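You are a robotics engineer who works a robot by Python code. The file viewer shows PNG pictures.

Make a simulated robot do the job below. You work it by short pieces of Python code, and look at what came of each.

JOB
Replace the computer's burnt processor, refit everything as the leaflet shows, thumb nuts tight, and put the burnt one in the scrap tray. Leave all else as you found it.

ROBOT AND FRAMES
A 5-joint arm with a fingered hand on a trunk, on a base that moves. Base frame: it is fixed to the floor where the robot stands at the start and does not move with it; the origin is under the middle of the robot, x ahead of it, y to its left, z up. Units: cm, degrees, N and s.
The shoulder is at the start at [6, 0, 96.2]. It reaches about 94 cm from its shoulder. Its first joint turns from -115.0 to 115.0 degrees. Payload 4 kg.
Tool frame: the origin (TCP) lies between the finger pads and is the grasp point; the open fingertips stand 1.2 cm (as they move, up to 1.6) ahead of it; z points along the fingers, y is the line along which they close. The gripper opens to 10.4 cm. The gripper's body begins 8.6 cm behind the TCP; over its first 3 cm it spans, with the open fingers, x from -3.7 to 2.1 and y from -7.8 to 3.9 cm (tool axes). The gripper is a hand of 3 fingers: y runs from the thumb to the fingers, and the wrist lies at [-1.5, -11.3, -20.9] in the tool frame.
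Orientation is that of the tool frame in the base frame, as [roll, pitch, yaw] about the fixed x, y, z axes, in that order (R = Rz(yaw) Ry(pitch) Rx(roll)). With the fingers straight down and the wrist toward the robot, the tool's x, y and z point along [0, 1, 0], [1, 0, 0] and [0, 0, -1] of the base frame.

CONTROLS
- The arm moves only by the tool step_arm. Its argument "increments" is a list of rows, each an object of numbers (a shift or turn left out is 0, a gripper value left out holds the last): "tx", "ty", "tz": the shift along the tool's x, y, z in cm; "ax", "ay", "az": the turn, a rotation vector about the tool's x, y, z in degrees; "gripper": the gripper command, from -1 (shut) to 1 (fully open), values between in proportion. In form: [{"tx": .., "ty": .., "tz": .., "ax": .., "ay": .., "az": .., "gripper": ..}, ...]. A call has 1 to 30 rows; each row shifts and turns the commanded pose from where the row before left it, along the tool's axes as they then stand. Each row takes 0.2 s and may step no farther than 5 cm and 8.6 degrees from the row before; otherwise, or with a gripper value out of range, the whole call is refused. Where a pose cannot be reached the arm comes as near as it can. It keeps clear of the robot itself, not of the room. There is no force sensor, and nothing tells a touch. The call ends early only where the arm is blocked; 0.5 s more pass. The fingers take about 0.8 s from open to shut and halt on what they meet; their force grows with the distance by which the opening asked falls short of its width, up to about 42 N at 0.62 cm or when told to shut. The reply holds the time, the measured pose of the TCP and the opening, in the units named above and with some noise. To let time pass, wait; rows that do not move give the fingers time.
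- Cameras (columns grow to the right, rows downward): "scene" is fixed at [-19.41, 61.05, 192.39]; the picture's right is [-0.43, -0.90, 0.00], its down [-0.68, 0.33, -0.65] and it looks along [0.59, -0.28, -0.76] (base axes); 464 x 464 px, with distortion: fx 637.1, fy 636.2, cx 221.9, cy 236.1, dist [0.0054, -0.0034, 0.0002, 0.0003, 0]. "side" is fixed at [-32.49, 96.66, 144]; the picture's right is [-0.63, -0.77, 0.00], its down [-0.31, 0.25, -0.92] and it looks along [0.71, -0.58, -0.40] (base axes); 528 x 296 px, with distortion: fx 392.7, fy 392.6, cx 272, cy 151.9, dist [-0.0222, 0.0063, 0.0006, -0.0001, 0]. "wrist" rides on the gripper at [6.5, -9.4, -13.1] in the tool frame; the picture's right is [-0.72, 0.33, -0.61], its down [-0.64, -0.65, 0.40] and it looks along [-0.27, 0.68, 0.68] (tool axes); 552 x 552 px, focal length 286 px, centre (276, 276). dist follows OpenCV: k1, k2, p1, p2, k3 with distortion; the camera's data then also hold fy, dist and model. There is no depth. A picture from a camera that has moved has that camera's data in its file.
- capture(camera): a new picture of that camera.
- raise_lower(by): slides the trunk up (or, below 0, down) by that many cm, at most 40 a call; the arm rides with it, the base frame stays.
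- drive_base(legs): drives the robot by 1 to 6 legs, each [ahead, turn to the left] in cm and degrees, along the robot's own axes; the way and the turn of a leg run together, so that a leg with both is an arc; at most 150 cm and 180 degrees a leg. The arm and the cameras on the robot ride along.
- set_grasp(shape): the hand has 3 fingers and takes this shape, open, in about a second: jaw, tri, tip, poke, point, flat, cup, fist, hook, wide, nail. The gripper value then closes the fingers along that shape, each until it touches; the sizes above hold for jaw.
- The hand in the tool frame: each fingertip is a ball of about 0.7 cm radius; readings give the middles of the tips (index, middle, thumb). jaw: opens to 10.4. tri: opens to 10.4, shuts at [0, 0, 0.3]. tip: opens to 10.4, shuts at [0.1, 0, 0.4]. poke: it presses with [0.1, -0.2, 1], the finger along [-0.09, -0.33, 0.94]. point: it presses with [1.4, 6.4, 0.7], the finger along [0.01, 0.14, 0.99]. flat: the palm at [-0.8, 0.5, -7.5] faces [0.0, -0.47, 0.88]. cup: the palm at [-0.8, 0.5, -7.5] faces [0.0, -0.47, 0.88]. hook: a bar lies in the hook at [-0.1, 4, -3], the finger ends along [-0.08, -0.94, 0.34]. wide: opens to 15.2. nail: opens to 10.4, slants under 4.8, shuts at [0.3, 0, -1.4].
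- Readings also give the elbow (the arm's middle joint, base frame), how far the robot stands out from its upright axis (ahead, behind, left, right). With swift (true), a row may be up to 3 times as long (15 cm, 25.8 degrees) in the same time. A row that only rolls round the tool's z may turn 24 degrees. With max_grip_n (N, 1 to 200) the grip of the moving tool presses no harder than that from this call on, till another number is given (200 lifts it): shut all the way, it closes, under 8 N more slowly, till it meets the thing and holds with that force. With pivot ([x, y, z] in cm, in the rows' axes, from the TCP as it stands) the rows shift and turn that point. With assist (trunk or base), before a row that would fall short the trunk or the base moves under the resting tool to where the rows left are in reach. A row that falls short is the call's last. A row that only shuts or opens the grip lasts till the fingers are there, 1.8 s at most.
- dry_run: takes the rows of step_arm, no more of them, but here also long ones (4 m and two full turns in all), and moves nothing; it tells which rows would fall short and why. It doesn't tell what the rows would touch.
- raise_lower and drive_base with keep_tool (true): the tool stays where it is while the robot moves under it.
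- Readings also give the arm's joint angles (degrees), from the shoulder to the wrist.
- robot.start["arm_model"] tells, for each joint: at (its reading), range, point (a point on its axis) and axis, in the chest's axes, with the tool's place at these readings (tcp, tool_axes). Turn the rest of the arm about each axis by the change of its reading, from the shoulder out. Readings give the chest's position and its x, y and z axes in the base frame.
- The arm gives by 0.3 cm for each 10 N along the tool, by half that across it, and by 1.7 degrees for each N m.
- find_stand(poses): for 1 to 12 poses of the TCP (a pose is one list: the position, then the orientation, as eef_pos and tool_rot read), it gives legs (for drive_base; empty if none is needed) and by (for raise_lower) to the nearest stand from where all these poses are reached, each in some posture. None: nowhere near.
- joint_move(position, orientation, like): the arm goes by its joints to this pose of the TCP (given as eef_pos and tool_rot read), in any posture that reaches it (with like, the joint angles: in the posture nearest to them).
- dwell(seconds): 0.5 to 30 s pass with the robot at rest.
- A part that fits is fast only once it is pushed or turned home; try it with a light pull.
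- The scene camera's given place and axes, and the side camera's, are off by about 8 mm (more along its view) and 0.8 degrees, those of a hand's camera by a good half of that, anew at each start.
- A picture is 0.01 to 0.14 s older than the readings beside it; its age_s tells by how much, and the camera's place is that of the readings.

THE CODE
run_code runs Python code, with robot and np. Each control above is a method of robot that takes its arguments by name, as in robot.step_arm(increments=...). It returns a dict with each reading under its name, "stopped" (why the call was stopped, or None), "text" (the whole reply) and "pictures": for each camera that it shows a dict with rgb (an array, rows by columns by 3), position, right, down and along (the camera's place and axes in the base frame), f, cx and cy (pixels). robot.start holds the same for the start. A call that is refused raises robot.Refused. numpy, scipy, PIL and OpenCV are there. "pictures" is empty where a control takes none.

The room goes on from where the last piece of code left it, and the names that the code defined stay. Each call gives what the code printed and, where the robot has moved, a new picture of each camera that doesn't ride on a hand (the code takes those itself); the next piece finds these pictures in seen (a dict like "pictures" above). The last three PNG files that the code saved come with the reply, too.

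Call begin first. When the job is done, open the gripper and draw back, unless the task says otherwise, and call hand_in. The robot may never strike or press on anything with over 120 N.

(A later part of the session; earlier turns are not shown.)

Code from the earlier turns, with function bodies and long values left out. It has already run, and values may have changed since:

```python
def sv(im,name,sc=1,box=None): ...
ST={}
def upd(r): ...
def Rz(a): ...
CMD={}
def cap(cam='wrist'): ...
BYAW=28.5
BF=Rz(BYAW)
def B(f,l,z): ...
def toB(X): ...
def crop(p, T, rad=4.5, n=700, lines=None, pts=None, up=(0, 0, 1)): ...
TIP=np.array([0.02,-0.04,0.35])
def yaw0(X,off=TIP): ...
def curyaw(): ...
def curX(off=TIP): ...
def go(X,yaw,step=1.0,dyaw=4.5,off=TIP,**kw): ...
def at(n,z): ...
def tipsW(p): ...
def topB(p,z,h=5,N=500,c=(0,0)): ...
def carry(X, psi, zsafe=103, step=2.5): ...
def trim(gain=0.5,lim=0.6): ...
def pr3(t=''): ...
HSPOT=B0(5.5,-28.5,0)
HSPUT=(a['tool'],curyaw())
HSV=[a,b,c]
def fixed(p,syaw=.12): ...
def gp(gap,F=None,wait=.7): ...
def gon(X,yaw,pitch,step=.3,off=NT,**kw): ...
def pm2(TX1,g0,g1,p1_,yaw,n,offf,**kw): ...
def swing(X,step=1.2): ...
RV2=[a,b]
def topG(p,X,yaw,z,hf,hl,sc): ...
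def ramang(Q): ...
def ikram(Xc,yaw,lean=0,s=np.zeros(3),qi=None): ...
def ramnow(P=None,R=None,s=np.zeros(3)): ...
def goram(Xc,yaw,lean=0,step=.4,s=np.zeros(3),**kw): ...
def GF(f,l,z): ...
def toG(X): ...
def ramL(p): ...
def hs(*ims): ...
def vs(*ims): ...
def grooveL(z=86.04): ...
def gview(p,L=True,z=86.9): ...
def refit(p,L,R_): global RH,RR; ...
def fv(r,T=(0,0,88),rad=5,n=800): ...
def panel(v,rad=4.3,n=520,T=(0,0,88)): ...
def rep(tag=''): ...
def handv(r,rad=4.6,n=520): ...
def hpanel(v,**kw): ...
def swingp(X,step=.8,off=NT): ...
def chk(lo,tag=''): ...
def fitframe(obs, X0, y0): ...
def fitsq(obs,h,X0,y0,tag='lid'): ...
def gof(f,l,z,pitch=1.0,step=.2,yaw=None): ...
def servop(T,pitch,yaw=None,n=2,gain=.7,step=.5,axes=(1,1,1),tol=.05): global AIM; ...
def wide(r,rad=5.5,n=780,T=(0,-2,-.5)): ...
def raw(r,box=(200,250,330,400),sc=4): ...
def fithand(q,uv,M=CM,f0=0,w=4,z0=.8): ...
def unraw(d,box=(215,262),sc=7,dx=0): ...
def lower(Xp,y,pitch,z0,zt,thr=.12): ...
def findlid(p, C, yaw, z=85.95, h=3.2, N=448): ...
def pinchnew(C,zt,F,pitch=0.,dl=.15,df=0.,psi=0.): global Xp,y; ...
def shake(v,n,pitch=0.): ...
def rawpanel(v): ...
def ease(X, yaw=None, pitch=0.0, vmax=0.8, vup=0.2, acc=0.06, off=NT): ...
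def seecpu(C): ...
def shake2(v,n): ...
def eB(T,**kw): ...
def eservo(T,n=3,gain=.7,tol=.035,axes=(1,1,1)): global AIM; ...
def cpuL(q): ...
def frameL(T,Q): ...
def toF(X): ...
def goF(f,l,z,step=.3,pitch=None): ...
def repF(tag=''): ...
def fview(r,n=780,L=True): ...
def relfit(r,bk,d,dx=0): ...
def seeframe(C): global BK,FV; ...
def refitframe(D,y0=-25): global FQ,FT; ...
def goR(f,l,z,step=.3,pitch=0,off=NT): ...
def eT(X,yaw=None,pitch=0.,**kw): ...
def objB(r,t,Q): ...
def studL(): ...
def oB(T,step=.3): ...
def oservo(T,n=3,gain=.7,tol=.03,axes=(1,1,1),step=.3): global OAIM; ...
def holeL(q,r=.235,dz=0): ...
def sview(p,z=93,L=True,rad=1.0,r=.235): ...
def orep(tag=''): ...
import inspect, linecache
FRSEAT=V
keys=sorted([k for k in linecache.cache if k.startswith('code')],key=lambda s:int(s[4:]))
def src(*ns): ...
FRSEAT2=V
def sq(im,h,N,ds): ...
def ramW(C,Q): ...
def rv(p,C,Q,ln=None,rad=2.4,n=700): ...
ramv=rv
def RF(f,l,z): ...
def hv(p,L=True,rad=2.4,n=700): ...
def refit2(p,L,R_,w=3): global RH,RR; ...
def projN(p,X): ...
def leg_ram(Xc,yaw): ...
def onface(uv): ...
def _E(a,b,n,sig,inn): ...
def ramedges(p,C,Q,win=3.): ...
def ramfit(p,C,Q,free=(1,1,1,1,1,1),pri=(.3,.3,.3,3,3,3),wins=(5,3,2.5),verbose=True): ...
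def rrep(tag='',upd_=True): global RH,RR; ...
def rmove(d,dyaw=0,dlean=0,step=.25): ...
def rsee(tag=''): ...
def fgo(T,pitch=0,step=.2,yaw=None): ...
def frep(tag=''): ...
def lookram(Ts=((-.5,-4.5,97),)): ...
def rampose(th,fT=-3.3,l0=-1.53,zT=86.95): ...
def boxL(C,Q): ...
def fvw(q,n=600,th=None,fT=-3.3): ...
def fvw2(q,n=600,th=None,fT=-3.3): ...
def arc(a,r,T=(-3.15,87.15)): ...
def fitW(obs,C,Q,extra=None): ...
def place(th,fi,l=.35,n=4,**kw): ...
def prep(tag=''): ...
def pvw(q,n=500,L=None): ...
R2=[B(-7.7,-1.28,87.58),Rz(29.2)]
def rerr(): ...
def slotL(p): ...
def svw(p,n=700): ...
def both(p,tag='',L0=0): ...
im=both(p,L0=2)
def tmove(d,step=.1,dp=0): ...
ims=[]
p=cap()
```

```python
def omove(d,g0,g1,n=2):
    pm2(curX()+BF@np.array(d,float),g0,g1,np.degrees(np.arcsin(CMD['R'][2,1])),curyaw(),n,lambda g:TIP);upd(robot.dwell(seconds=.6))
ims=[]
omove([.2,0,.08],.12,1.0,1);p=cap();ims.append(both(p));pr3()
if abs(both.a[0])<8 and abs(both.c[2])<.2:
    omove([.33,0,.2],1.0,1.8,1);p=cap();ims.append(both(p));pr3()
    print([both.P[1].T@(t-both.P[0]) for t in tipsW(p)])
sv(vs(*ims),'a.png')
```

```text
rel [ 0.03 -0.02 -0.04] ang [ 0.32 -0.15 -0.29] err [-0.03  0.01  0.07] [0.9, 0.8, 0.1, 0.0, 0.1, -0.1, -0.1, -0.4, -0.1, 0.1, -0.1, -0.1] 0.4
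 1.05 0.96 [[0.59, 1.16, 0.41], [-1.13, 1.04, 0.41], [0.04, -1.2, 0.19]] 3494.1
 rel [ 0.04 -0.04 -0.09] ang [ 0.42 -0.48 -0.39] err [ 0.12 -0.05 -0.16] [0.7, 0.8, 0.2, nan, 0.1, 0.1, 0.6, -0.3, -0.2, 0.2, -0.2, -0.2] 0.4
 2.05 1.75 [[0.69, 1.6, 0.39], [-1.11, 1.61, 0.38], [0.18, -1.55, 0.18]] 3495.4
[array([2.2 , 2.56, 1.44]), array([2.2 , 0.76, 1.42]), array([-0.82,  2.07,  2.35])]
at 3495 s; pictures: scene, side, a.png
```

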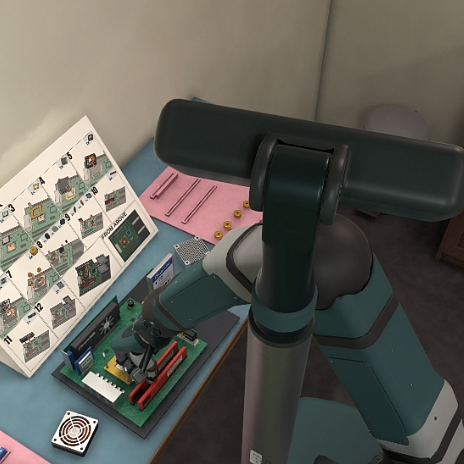

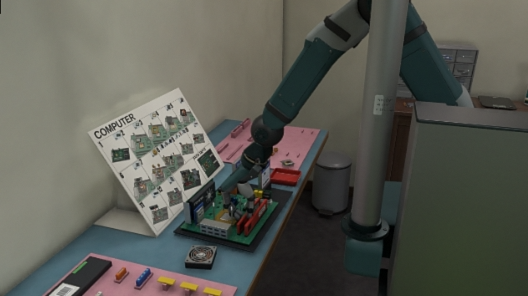

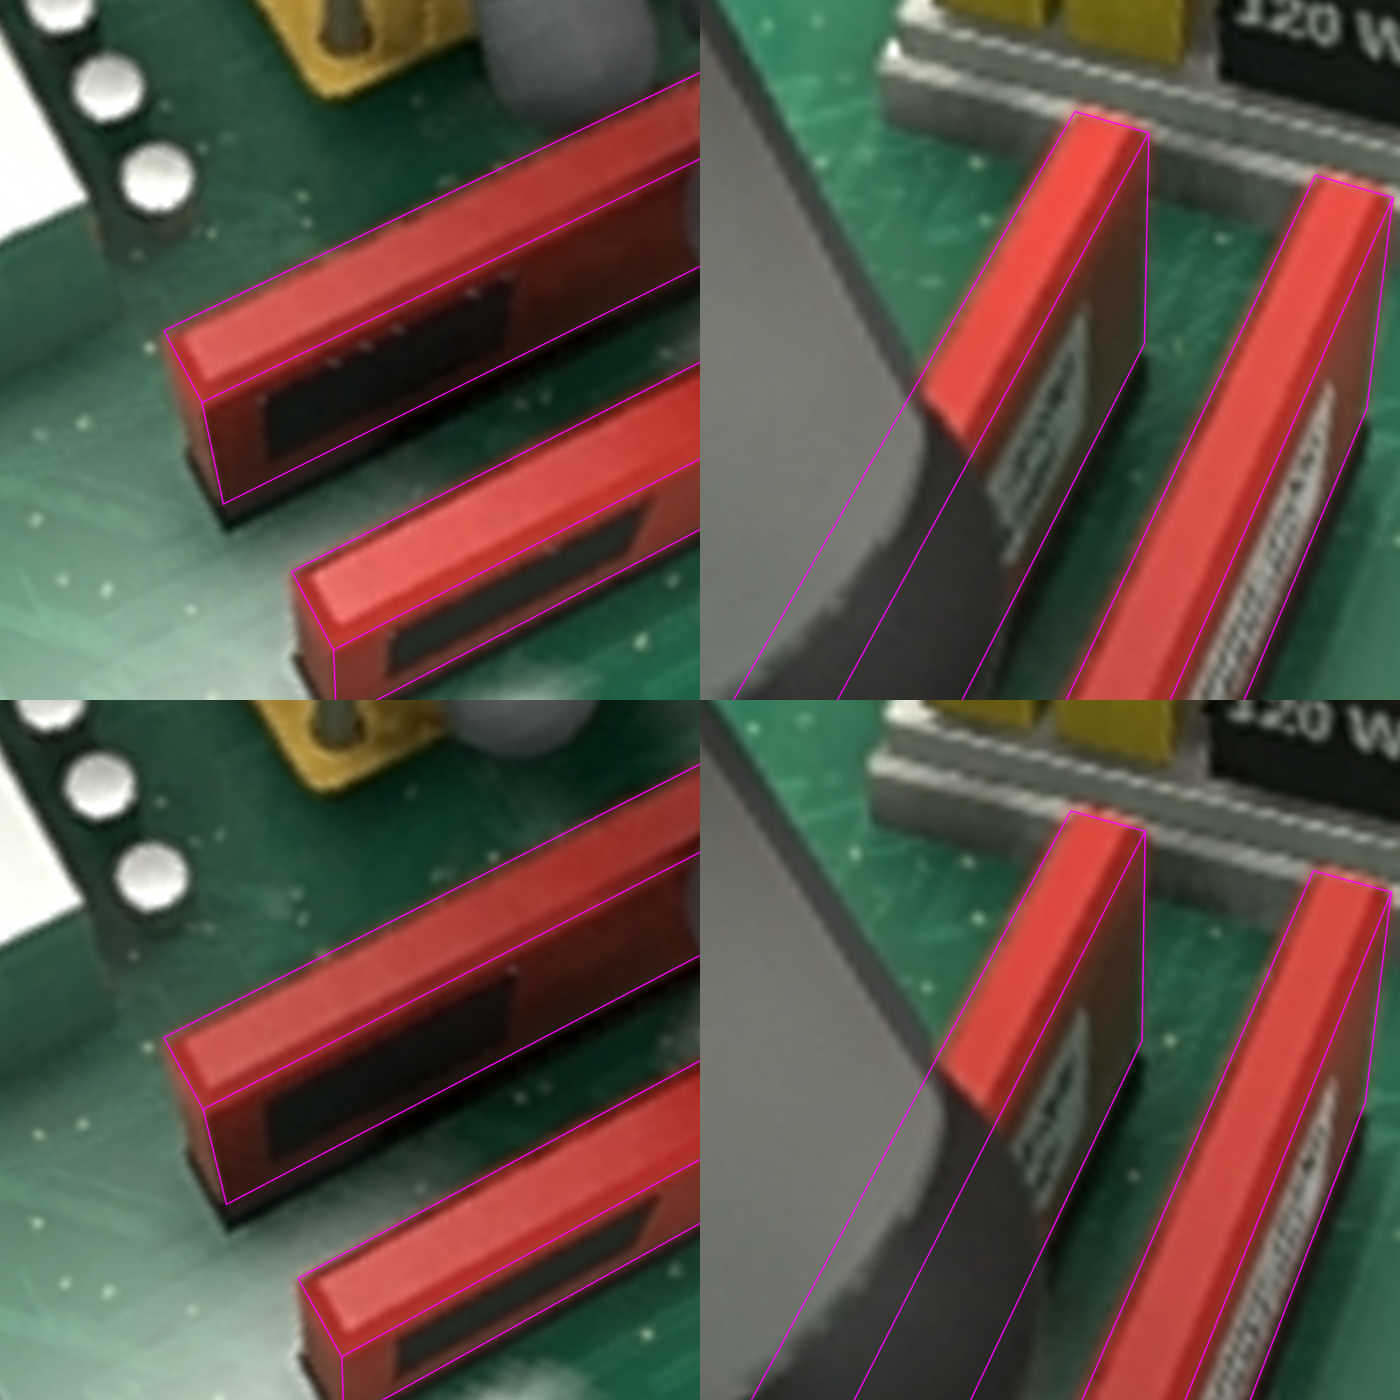

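```python
ims=[]
tmove([0,0,.35],.07);upd(robot.dwell(seconds=.5));p=cap();ims.append(both(p))
if abs(both.a[0])<8 and abs(both.c[2])<.2:
    tmove([-.1,0,1.2],.15);tmove([-.5,0,2.2],.4,dp=10);upd(robot.dwell(seconds=.5));p=cap();ims.append(both(p))
sv(vs(*ims),'a.png')
```

```text
rel [ 0.01 -0.01 -0.03] ang [ 0.68 -0.13 -0.21] err [ 0.08 -0.15 -0.39] [0.8, 0.5, 0.3, 0.2, 0.0, 0.0, 0.4, -0.3, -0.1, 0.2, -0.2, -0.2] 0.5
 rel [ 0.03 -0.02 -0.06] ang [ 0.3  -0.22 -0.24] err [-0.09  0.    0.13] [1.1, 0.6, 0.0, -0.1, -0.1, -0.0, -0.1, -0.3, -0.6, 0.2, -0.0, -0.1] 0.3
at 3501 s; pictures: scene, side, a.png
```

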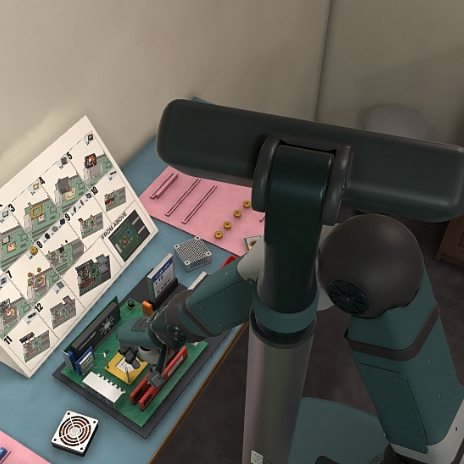

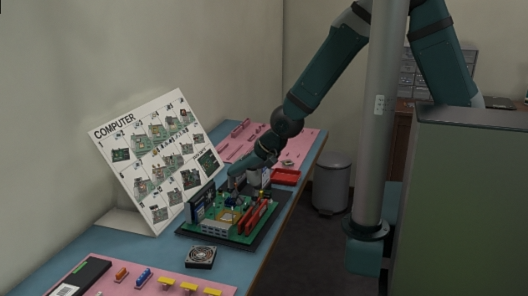

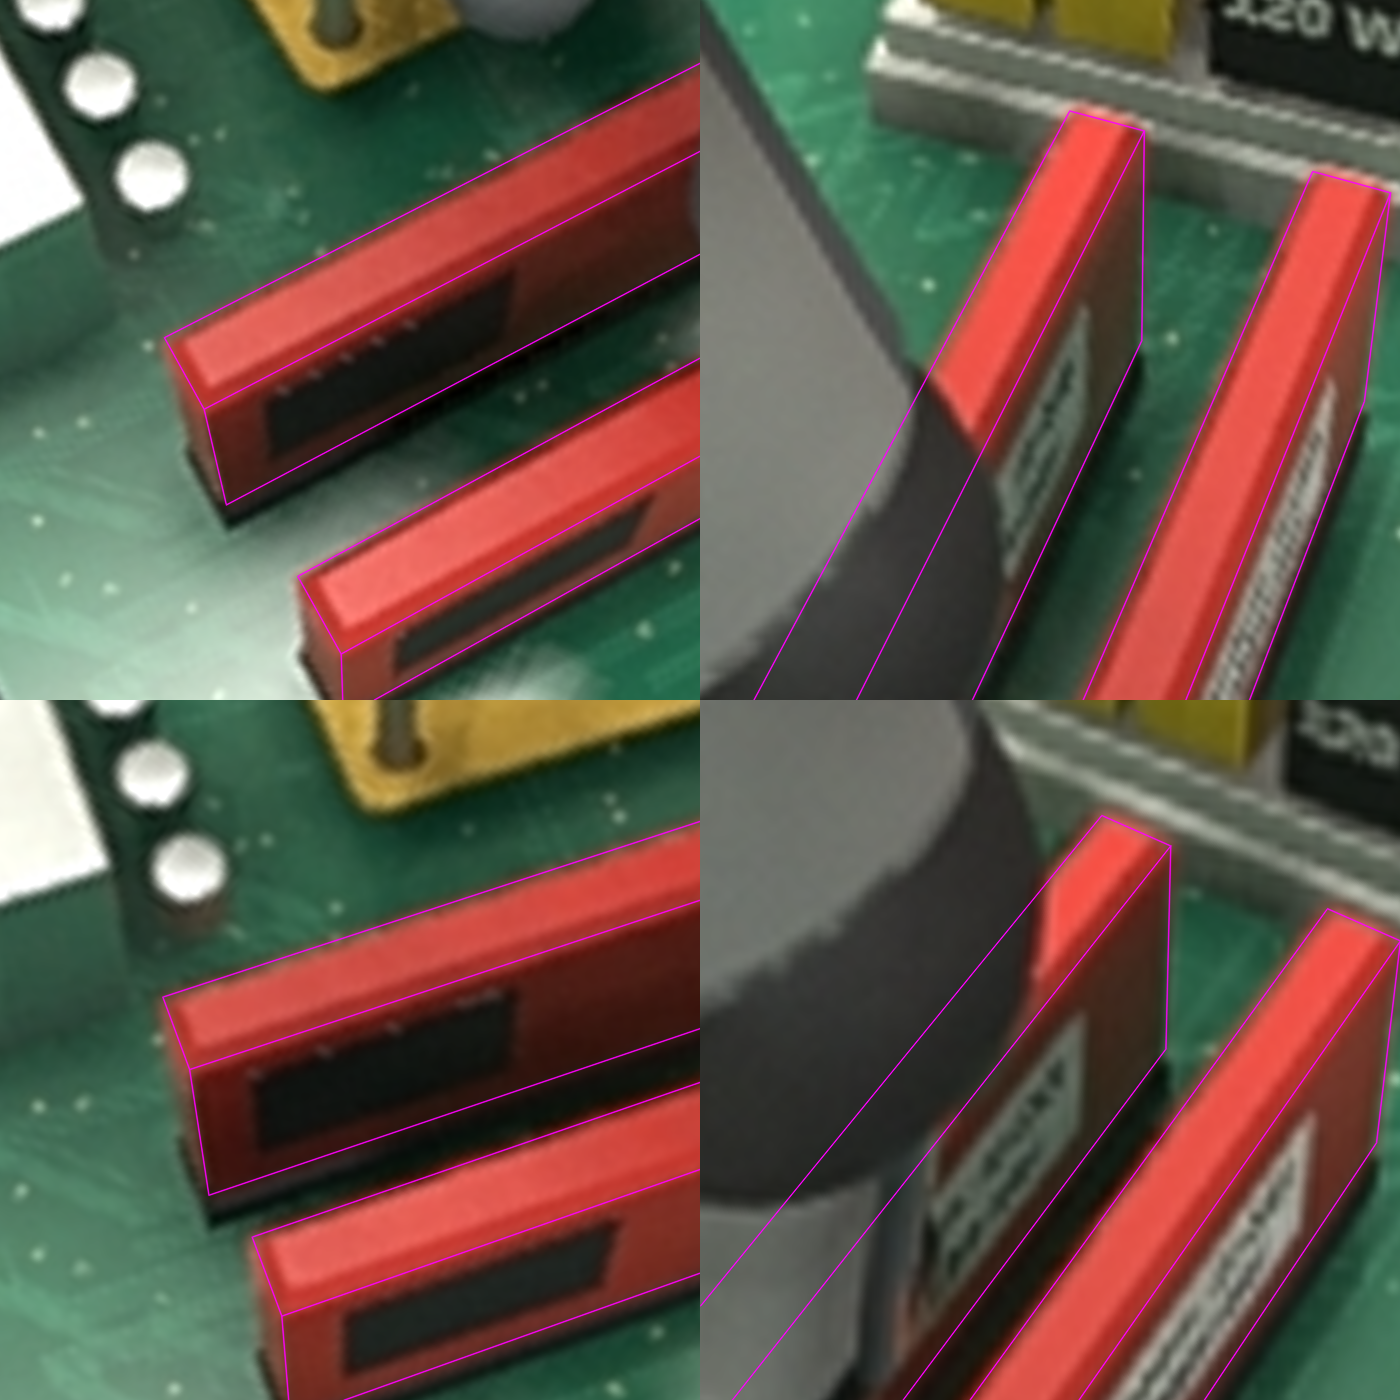

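```python
tmove([0,0,1.5],.5);gp(4.4,20)
FAIM=np.array([-.15,0,0])
fgo([-5.565,-.5,93],step=.6);fgo([-5.565,-.5,91.3],step=.4);q=frep();FAIM[:2]-=.8*(frep.m[:2]-[-5.565,-.5])
def two(q):
    C2,Q2=ramfit(q,B(-7.6,-1.25,87.56),BF,free=(1,0,0,0,0,0),verbose=False);out=[]
    for f in(-5.59,-7.6):
        C,Q=ramfit(q,B(f,-1.25,87.56),BF,free=(0,0,1,1,0,0),pri=(.3,.3,.3,6,3,3),wins=(3,2.5),verbose=False);out+=[toB(C)[2],ramang(Q)[0]]
    print('   z1,lean1,z2,lean2',np.round(out,2))
V=[]
for z in(90.8,90.5,90.25):
    fgo([-5.565,-.5,z],step=.1);q=frep(z);two(q)
    if frep.e[2]>.45:break
V.append(q)
fgo([-5.565,-.5,90.6],step=.1);fgo([-5.3,-.5,90.6],step=.1);q=frep('fwd');two(q);V.append(q)
fgo([-5.8,-.5,90.6],step=.1);q=frep('back');two(q);V.append(q)
fgo([-5.565,-.5,90.7],step=.1);fgo([-5.565,-.5,92],step=.3);q=frep('off');two(q)
sv(hs(*[crop(q,B(-6.3,2.5,89.5),3.5,500) for q in V]),'a.png')
```

```text
fingers [-5.47 -0.49 91.33] df -0.02 dz 0.02 err [0.01 0.   0.09] loc [-0.27 -0.04  0.03] 7 gap 4.43
90.8 fingers [-5.58 -0.45 91.05] df -0.1 dz 0.22 err [ 0.02 -0.01  0.18] loc [-0.27 -0.1   0.  ] 7 gap 4.43
   z1,lean1,z2,lean2 [87.52  5.16 87.53 -0.16]
90.5 fingers [-5.6  -0.46 90.98] df -0.08 dz -0.0 err [0.09 0.07 0.49] loc [-0.17 -0.05 -0.01] 7 gap 4.41
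   z1,lean1,z2,lean2 [87.55  3.69 87.52 -0.58]
fwd fingers [-5.42 -0.43 91.04] df -0.19 dz 0.09 err [-0.01  0.01  0.43] loc [-0.23 -0.13  0.02] 7 gap 4.32
   z1,lean1,z2,lean2 [87.47  5.96 87.52 -0.32]
back fingers [-5.38 -0.42 91.03] df -0.09 dz -0.02 err [0.24 0.01 0.37] loc [-0.26 -0.05 -0.02] 7 gap 4.54
   z1,lean1,z2,lean2 [87.58  3.65 87.54 -0.31]
off fingers [-5.5  -0.49 92.  ] df 0.11 dz 0.04 err [ 0.04 -0.09  0.05] loc [-0.21 -0.11  0.03] 7 gap 4.48
   z1,lean1,z2,lean2 [87.27 10.18 87.5  -0.24]
at 3515 s; pictures: scene, side, a.png
```

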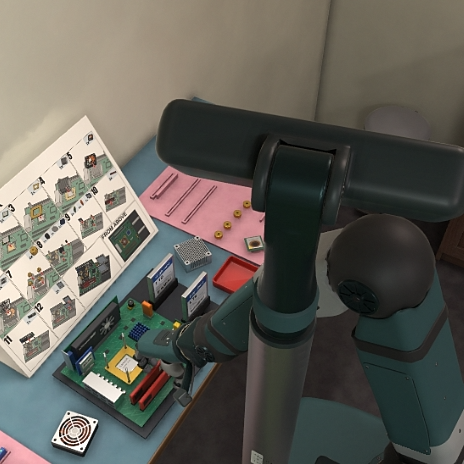

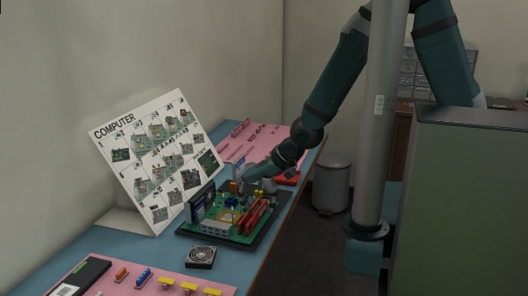

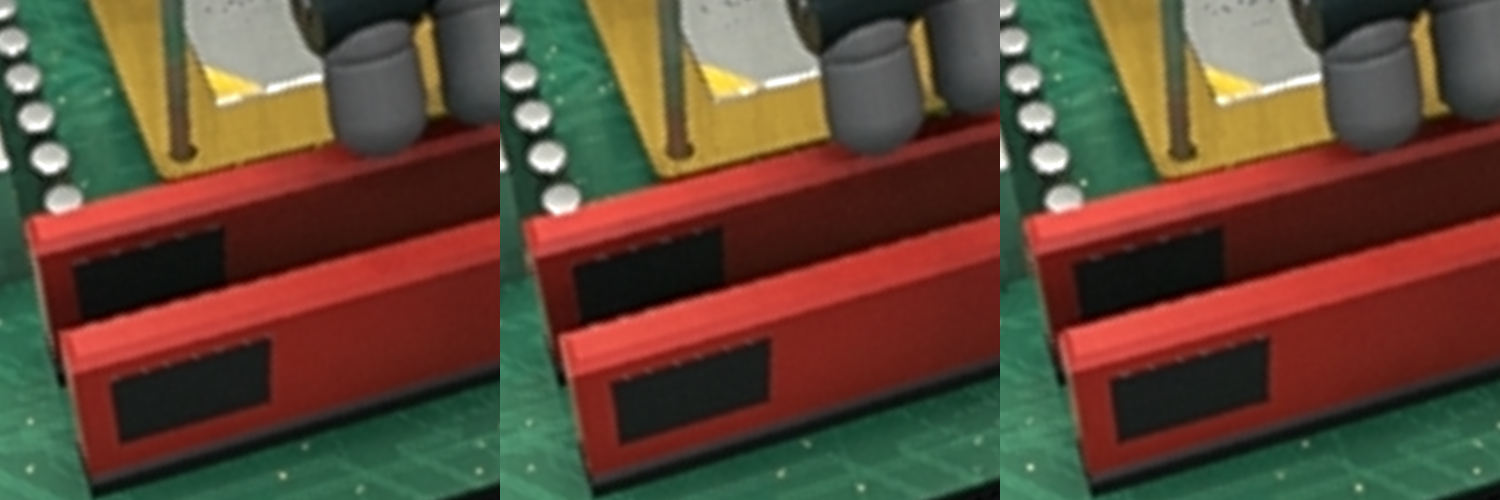

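```python
L_=lookram(((-6,-6,98),(2,-8,98)))
sv(vs(*[topG(q,B(-6.5,-1.2,0),BYAW,90,1.9,8,85) for q in (RV2[0],L_[0],RV2[1],L_[1])]),'a.png')
for q in (RV2[0],L_[0]): two(q)
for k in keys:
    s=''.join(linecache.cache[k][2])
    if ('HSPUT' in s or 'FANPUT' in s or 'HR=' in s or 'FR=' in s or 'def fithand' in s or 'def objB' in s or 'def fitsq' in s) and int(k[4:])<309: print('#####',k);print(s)
```

```text
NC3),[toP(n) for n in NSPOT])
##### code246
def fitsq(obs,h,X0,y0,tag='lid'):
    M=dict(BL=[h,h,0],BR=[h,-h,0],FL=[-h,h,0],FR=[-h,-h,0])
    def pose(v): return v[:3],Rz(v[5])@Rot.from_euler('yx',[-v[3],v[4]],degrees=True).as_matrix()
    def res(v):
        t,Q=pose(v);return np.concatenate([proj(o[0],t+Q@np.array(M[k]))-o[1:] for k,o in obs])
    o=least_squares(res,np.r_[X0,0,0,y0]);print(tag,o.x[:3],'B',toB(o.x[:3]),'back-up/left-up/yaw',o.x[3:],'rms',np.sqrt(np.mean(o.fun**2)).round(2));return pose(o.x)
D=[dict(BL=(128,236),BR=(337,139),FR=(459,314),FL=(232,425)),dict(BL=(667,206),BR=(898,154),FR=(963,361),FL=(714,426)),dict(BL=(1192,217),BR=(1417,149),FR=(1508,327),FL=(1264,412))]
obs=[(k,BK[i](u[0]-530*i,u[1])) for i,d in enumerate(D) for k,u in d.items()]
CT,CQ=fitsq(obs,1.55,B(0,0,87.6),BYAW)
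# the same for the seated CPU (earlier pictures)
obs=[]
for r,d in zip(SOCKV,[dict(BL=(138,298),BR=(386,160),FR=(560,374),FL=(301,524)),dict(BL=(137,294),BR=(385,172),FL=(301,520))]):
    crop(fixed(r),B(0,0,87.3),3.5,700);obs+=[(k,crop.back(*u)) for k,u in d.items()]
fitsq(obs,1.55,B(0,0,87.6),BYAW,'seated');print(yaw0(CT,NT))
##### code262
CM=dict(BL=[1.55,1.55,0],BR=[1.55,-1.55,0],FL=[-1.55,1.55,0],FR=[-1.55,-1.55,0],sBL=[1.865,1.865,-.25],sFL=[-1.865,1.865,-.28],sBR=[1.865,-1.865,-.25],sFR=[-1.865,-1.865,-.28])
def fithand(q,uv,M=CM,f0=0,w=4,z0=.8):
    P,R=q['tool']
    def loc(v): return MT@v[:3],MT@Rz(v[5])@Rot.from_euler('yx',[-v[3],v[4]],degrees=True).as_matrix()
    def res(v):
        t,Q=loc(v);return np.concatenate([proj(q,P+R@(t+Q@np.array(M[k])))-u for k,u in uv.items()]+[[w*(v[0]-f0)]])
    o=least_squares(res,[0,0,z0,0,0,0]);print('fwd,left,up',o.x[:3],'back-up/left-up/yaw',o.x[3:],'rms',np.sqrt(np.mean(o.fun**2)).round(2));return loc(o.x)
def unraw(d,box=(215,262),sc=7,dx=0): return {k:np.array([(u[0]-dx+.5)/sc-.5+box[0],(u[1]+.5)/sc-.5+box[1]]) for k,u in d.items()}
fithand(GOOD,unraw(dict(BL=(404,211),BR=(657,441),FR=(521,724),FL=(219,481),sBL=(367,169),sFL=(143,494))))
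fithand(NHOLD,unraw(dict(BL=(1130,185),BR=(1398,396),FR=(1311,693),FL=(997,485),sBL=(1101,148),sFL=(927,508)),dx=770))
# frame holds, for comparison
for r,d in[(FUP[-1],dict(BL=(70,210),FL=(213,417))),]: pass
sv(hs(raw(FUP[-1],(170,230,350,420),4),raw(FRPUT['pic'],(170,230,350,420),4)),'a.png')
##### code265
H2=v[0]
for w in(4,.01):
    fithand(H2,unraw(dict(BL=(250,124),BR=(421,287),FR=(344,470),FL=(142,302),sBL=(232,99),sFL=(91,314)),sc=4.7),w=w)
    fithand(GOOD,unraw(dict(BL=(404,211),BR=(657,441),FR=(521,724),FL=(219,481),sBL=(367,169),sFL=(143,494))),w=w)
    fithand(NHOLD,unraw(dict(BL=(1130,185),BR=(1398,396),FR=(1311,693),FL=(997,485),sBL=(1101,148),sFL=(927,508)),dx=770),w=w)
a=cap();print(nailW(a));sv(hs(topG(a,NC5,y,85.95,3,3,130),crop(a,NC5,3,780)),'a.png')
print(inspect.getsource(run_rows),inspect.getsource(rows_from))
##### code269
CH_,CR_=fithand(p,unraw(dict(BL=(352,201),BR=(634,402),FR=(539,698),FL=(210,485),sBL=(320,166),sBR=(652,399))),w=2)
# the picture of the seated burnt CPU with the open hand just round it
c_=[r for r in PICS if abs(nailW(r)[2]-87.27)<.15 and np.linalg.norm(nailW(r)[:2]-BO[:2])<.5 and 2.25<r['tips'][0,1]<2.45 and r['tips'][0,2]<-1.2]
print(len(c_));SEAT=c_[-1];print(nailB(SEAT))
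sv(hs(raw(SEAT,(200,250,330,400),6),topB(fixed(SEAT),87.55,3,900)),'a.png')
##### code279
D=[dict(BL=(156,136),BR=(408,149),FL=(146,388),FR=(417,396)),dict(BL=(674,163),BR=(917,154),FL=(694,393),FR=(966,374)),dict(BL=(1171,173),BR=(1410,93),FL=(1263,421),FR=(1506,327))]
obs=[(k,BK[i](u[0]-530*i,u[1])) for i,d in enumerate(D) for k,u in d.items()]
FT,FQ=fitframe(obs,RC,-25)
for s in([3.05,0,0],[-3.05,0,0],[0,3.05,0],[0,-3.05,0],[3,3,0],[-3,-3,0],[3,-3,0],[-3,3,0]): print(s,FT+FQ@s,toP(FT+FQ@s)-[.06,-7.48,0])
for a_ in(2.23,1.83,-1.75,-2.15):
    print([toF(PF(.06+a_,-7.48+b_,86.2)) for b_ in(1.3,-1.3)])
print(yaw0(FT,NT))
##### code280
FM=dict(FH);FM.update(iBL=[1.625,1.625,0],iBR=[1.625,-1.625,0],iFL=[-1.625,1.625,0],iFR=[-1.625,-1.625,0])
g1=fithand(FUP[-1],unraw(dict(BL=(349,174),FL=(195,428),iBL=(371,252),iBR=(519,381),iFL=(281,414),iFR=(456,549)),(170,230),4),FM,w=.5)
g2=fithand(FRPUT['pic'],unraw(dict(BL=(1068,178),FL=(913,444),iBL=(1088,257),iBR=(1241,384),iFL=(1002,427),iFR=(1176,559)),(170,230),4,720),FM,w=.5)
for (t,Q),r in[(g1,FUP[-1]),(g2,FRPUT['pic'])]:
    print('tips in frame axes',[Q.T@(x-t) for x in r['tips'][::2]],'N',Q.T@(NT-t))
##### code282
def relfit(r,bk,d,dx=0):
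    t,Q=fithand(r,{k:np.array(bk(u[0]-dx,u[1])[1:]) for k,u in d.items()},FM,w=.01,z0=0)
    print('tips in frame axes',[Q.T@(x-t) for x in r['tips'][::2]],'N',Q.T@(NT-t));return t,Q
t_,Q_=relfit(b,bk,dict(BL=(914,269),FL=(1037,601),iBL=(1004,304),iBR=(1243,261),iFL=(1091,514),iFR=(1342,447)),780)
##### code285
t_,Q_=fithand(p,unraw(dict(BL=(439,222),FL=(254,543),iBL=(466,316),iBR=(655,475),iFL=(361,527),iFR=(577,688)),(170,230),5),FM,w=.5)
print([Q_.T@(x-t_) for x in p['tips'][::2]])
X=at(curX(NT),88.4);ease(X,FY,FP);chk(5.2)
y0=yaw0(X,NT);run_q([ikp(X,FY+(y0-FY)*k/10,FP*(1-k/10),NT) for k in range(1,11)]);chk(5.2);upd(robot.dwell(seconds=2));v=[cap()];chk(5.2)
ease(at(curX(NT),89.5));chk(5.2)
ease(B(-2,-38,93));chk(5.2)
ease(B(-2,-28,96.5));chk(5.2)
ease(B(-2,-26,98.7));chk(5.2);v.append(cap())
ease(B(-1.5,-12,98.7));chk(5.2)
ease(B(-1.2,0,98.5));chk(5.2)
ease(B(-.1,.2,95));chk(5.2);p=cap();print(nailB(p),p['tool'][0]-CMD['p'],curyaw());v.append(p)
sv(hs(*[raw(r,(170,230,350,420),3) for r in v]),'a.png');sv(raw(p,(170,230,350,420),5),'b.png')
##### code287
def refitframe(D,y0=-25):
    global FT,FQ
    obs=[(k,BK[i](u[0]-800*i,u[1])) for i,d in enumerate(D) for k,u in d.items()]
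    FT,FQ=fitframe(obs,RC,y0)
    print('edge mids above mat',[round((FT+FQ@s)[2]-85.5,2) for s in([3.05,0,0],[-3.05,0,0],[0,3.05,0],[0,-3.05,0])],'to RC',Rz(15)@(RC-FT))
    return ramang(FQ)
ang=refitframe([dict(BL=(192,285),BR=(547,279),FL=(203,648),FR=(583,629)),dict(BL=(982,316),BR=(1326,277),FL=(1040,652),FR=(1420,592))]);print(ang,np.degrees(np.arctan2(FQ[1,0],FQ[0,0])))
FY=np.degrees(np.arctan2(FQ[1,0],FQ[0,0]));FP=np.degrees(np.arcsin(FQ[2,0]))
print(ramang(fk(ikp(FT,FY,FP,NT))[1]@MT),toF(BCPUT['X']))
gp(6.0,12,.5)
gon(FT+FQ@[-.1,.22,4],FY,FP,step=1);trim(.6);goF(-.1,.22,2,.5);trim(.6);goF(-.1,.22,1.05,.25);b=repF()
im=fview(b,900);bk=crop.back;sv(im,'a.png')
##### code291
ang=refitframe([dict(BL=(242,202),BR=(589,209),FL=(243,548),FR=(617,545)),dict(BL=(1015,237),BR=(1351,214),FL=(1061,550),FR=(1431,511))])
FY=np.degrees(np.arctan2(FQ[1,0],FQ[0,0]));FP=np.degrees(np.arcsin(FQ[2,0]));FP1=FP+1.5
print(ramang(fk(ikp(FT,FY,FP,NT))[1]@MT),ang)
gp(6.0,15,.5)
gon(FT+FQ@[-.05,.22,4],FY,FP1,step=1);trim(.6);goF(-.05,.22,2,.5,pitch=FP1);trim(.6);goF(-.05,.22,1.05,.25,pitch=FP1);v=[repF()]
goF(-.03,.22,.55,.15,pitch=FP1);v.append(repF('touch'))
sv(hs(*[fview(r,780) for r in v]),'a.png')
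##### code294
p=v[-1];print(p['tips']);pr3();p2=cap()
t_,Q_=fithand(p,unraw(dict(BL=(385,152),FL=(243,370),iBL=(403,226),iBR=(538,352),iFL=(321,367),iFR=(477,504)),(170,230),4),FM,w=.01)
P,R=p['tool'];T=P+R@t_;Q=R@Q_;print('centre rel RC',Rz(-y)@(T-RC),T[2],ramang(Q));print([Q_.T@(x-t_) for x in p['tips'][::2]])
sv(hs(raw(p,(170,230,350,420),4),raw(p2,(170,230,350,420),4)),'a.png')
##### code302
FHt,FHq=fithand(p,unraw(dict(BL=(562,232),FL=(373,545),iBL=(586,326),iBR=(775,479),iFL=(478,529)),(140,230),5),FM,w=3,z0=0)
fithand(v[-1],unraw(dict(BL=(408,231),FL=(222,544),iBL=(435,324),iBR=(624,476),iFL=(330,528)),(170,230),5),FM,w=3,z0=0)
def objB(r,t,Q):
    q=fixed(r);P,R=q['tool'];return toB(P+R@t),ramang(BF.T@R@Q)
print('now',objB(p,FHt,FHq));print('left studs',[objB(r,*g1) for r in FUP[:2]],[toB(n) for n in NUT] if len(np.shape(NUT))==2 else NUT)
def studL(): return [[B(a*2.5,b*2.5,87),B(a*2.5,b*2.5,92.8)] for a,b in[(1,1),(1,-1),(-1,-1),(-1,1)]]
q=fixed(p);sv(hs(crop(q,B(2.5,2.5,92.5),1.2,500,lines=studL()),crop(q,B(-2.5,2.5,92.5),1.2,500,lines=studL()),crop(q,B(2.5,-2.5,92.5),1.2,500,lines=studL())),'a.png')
at 3521 s; pictures: scene, side, a.png
```

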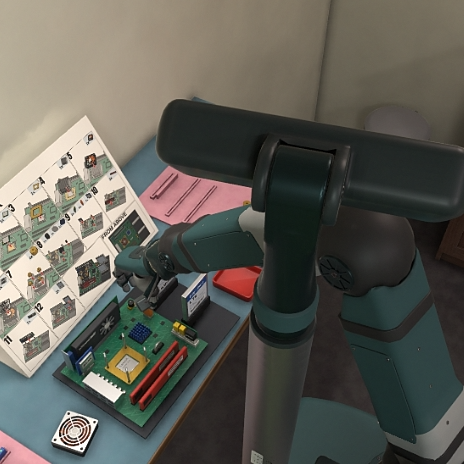

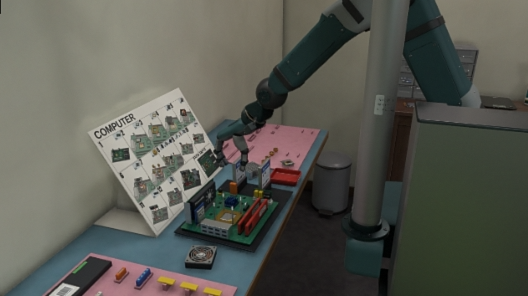

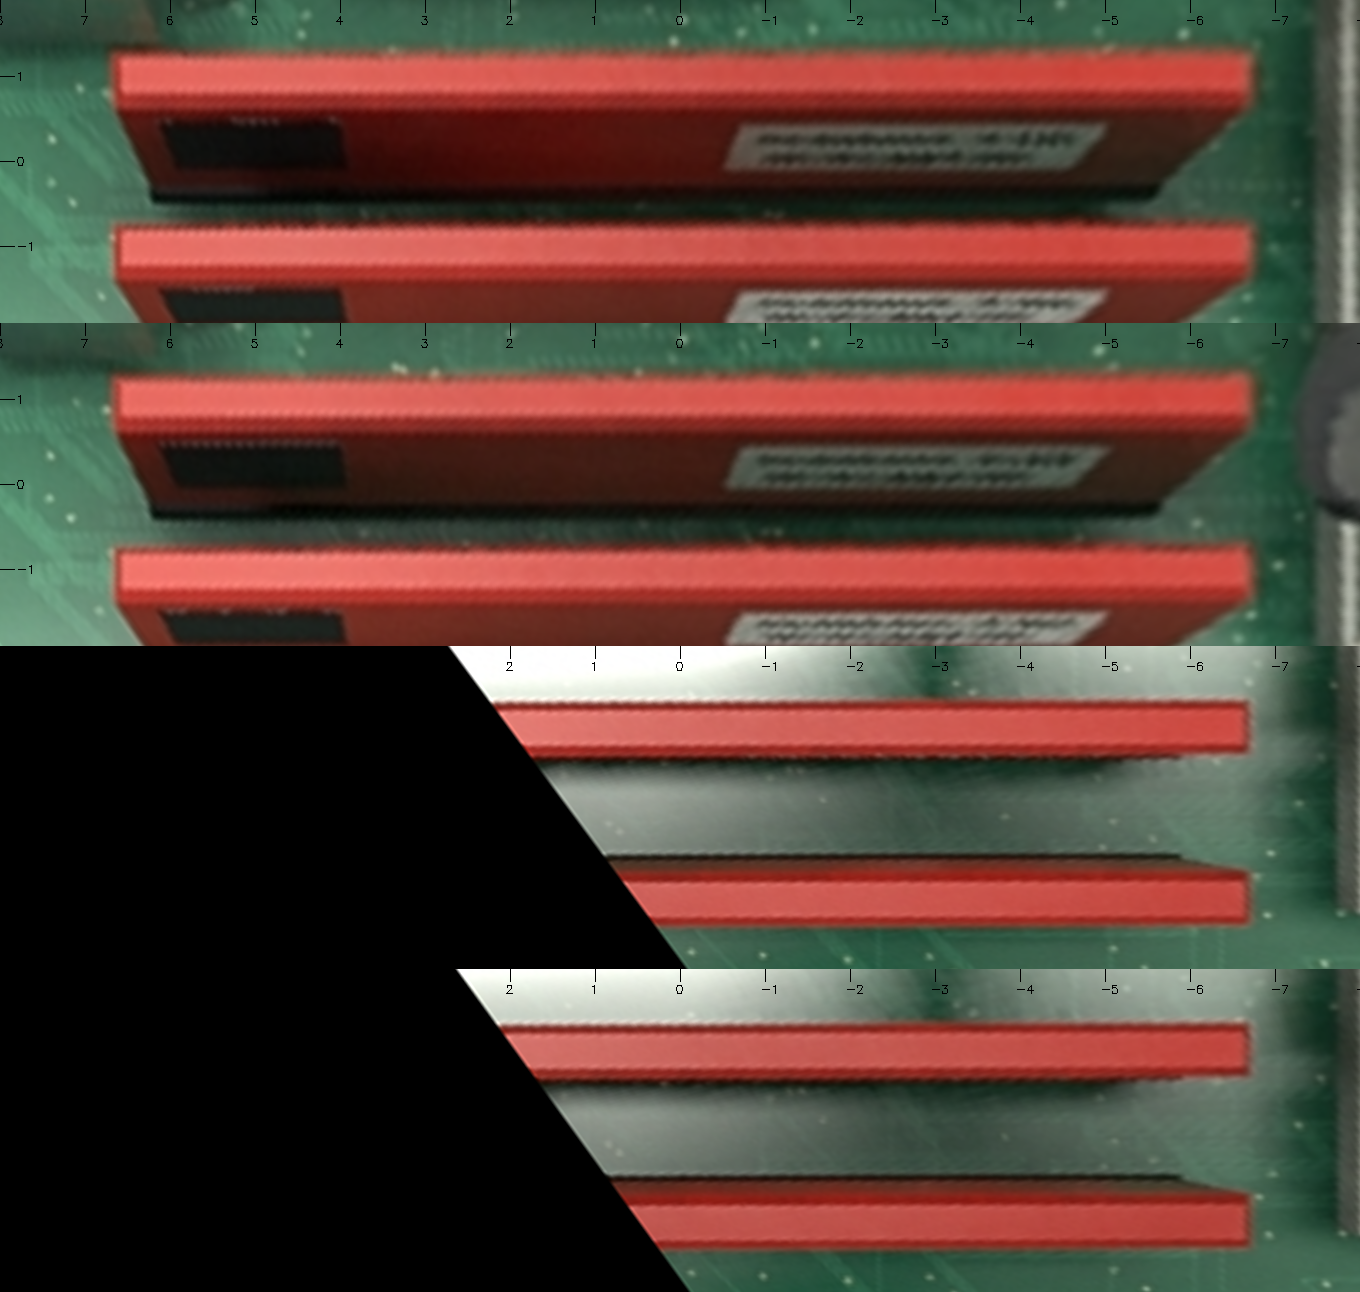

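```python
X=B(2.5,-7,98.5);go(X,yaw0(X),step=1.2);upd(robot.dwell(seconds=.5));a=fixed(cap())
X=B(0,0,94.5);go(at(X,98),yaw0(X),step=1.2);go(X,yaw0(X),step=1.2);upd(robot.dwell(seconds=.5));b=fixed(cap())
sv(hs(*[sq(topB(p,87.55,3.6,360),3.6,360,[3.03,1.52]) for p in (FRSEAT2[0],a,fixed(FRSEAT[2]),b)]),'a.png')
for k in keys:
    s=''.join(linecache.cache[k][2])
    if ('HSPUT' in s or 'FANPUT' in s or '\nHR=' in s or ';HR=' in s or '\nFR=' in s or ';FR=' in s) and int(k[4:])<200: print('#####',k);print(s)
```

```text
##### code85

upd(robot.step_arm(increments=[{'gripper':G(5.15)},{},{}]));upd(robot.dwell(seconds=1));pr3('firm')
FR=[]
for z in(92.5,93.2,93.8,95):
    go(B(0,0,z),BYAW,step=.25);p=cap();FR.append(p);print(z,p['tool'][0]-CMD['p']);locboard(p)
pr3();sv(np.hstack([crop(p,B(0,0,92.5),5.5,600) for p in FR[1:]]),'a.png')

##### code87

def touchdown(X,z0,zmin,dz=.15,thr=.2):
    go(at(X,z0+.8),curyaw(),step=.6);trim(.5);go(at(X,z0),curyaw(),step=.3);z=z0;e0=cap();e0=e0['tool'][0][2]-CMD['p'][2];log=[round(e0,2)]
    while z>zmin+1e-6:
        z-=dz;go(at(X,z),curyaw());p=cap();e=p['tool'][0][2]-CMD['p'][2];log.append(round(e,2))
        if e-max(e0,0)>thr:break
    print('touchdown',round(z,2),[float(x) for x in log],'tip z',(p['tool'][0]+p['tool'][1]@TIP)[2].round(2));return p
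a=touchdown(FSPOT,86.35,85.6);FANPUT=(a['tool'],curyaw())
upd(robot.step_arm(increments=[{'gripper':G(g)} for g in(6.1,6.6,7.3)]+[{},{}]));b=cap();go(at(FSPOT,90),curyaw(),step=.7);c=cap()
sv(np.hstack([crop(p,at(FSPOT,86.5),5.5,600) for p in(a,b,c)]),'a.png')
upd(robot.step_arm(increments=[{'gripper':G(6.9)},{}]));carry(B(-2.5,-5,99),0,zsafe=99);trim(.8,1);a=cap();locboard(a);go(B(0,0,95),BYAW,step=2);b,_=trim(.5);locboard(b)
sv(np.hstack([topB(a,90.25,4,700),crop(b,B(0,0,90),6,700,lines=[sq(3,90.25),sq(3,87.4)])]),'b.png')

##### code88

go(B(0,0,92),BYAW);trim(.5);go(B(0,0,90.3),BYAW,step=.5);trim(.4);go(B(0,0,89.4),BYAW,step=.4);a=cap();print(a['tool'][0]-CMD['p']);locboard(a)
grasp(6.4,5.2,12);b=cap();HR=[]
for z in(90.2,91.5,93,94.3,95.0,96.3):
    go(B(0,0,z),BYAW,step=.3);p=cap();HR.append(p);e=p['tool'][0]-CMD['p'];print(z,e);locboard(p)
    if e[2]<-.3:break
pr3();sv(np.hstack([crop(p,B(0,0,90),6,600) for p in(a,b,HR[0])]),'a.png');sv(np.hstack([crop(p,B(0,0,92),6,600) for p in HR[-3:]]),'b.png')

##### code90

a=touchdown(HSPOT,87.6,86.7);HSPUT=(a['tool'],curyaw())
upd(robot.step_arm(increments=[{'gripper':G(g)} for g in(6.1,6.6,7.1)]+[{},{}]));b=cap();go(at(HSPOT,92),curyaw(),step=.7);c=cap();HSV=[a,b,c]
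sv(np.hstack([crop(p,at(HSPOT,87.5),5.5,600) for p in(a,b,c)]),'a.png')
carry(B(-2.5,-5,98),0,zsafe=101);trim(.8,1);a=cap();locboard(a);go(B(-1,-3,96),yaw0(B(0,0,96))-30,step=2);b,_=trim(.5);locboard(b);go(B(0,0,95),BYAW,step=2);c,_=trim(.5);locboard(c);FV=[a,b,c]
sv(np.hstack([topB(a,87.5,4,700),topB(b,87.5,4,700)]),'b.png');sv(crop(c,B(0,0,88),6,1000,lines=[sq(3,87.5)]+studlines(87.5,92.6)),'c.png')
at 3525 s; pictures: scene, side, a.png
```

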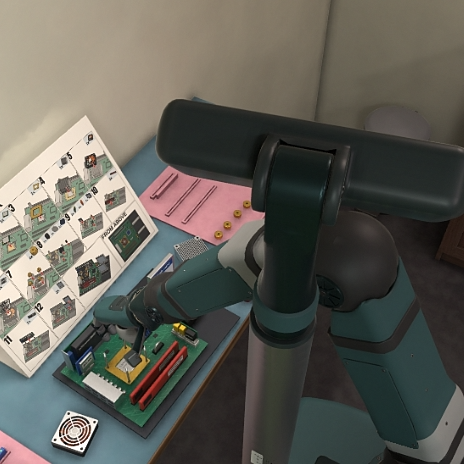

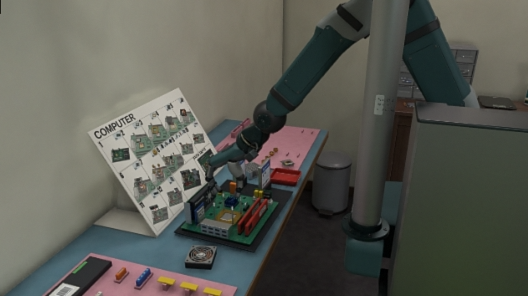

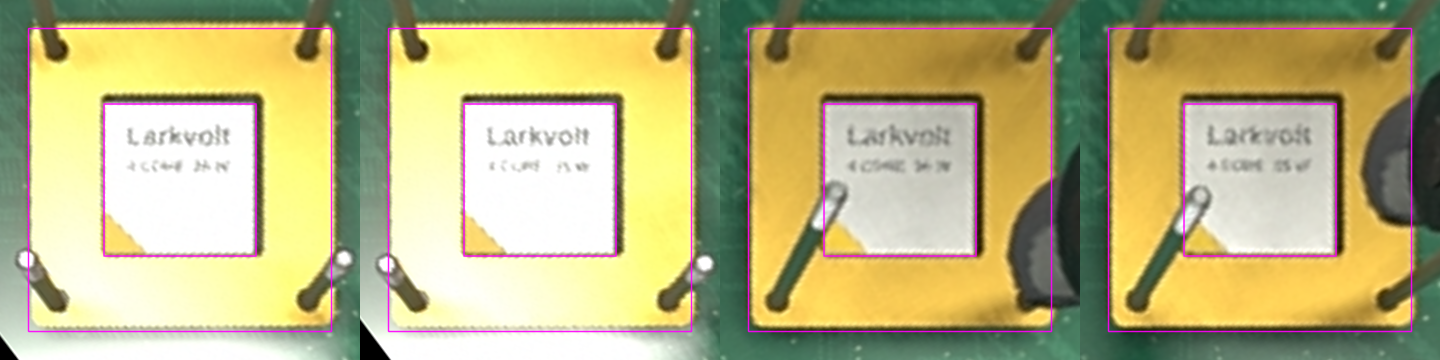

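```python
import re
names=['sq','place','both','two','arc','hv','tmove','fgo','frep','prep','fitW','fvw','fvw2','pvw','svw','rerr','slotL','boxL','omove','lookram','ramv','rsee','R2','R1','V','D','X','C','Q','L_','SL','RF','RL','FG','PG']
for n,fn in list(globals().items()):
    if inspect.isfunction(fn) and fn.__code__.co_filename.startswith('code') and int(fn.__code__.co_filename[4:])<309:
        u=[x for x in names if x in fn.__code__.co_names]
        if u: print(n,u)
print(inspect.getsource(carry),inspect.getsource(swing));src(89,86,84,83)
gp(7.1,12)
carry(at(HSPOT,94),0,zsafe=100);a,dp=trim(.7,1.2);print(dp,yaw0(HSPOT),HSPUT[1],yaw0(B(0,0,90)))
go(at(HSPOT,92),HSPUT[1],step=1);upd(robot.dwell(seconds=.5));b=cap()
sv(hs(topG(HSV[2],HSPOT,HSPUT[1],87.7,4,4,80),topG(b,HSPOT,HSPUT[1],87.7,4,4,80)),'a.png');sv(b['rgb'],'b.png',1.6)
```

```text
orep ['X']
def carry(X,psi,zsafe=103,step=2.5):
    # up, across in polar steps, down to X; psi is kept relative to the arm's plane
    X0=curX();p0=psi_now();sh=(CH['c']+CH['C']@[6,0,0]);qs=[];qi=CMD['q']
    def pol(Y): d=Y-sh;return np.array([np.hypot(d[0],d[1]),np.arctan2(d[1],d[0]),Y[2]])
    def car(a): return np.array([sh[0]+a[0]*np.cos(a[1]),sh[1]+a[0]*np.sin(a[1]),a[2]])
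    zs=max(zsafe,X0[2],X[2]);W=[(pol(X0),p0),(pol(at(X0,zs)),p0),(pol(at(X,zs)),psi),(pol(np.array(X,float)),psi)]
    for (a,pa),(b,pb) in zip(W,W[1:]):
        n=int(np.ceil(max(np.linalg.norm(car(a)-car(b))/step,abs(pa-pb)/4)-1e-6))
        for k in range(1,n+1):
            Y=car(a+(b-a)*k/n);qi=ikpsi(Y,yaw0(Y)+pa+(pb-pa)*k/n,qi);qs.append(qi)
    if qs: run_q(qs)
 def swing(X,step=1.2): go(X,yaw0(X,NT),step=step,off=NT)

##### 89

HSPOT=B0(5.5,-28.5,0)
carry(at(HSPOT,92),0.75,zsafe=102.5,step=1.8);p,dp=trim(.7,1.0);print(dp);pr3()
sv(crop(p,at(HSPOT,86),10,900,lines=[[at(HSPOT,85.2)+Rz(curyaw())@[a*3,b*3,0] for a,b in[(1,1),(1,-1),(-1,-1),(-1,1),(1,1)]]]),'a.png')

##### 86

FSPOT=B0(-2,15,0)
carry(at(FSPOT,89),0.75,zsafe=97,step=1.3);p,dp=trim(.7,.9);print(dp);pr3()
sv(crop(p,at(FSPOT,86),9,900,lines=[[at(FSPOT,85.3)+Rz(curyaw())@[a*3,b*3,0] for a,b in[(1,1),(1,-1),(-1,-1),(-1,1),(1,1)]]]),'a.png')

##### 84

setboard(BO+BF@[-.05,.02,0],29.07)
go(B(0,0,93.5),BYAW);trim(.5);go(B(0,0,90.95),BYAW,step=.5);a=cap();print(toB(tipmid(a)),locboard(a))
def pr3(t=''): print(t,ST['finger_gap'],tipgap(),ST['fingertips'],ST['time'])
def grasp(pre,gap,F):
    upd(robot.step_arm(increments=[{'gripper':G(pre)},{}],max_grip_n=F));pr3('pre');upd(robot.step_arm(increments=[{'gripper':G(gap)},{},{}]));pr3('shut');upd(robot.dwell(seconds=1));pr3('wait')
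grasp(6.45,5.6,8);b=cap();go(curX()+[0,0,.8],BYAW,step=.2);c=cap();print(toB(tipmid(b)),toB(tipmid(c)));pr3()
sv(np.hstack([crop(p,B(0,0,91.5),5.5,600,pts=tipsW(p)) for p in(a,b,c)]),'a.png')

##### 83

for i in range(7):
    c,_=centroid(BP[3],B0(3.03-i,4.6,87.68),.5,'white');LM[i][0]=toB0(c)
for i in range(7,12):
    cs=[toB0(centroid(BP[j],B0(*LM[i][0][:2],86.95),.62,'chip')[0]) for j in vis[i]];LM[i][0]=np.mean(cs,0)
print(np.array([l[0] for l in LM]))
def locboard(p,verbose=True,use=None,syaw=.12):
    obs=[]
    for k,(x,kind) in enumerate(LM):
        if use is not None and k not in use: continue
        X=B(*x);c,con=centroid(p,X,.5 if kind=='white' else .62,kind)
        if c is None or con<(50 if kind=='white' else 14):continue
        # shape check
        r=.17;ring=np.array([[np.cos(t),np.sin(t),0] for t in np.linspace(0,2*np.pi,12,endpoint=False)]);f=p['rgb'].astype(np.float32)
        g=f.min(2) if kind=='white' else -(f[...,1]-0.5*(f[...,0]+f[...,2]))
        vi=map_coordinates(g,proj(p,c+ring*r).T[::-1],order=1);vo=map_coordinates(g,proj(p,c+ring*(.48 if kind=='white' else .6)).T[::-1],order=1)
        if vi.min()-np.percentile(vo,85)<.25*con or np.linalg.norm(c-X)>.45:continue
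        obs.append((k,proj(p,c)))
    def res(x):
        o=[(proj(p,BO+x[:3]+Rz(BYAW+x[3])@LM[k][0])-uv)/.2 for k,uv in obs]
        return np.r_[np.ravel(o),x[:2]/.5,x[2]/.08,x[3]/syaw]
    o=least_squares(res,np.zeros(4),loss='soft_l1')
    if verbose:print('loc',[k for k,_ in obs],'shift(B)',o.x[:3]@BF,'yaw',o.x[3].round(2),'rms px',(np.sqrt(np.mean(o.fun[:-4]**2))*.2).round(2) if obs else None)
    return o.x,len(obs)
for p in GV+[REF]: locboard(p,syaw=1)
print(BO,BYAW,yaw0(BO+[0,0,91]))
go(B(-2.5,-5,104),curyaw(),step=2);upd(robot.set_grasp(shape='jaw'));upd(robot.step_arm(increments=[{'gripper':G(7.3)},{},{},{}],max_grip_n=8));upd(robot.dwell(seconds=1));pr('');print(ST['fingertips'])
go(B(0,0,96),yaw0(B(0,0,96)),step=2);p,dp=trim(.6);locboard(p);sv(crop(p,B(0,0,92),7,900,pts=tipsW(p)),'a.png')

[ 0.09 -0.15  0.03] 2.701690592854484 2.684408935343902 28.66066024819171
at 3533 s; pictures: scene, side, a.png, b.png
```

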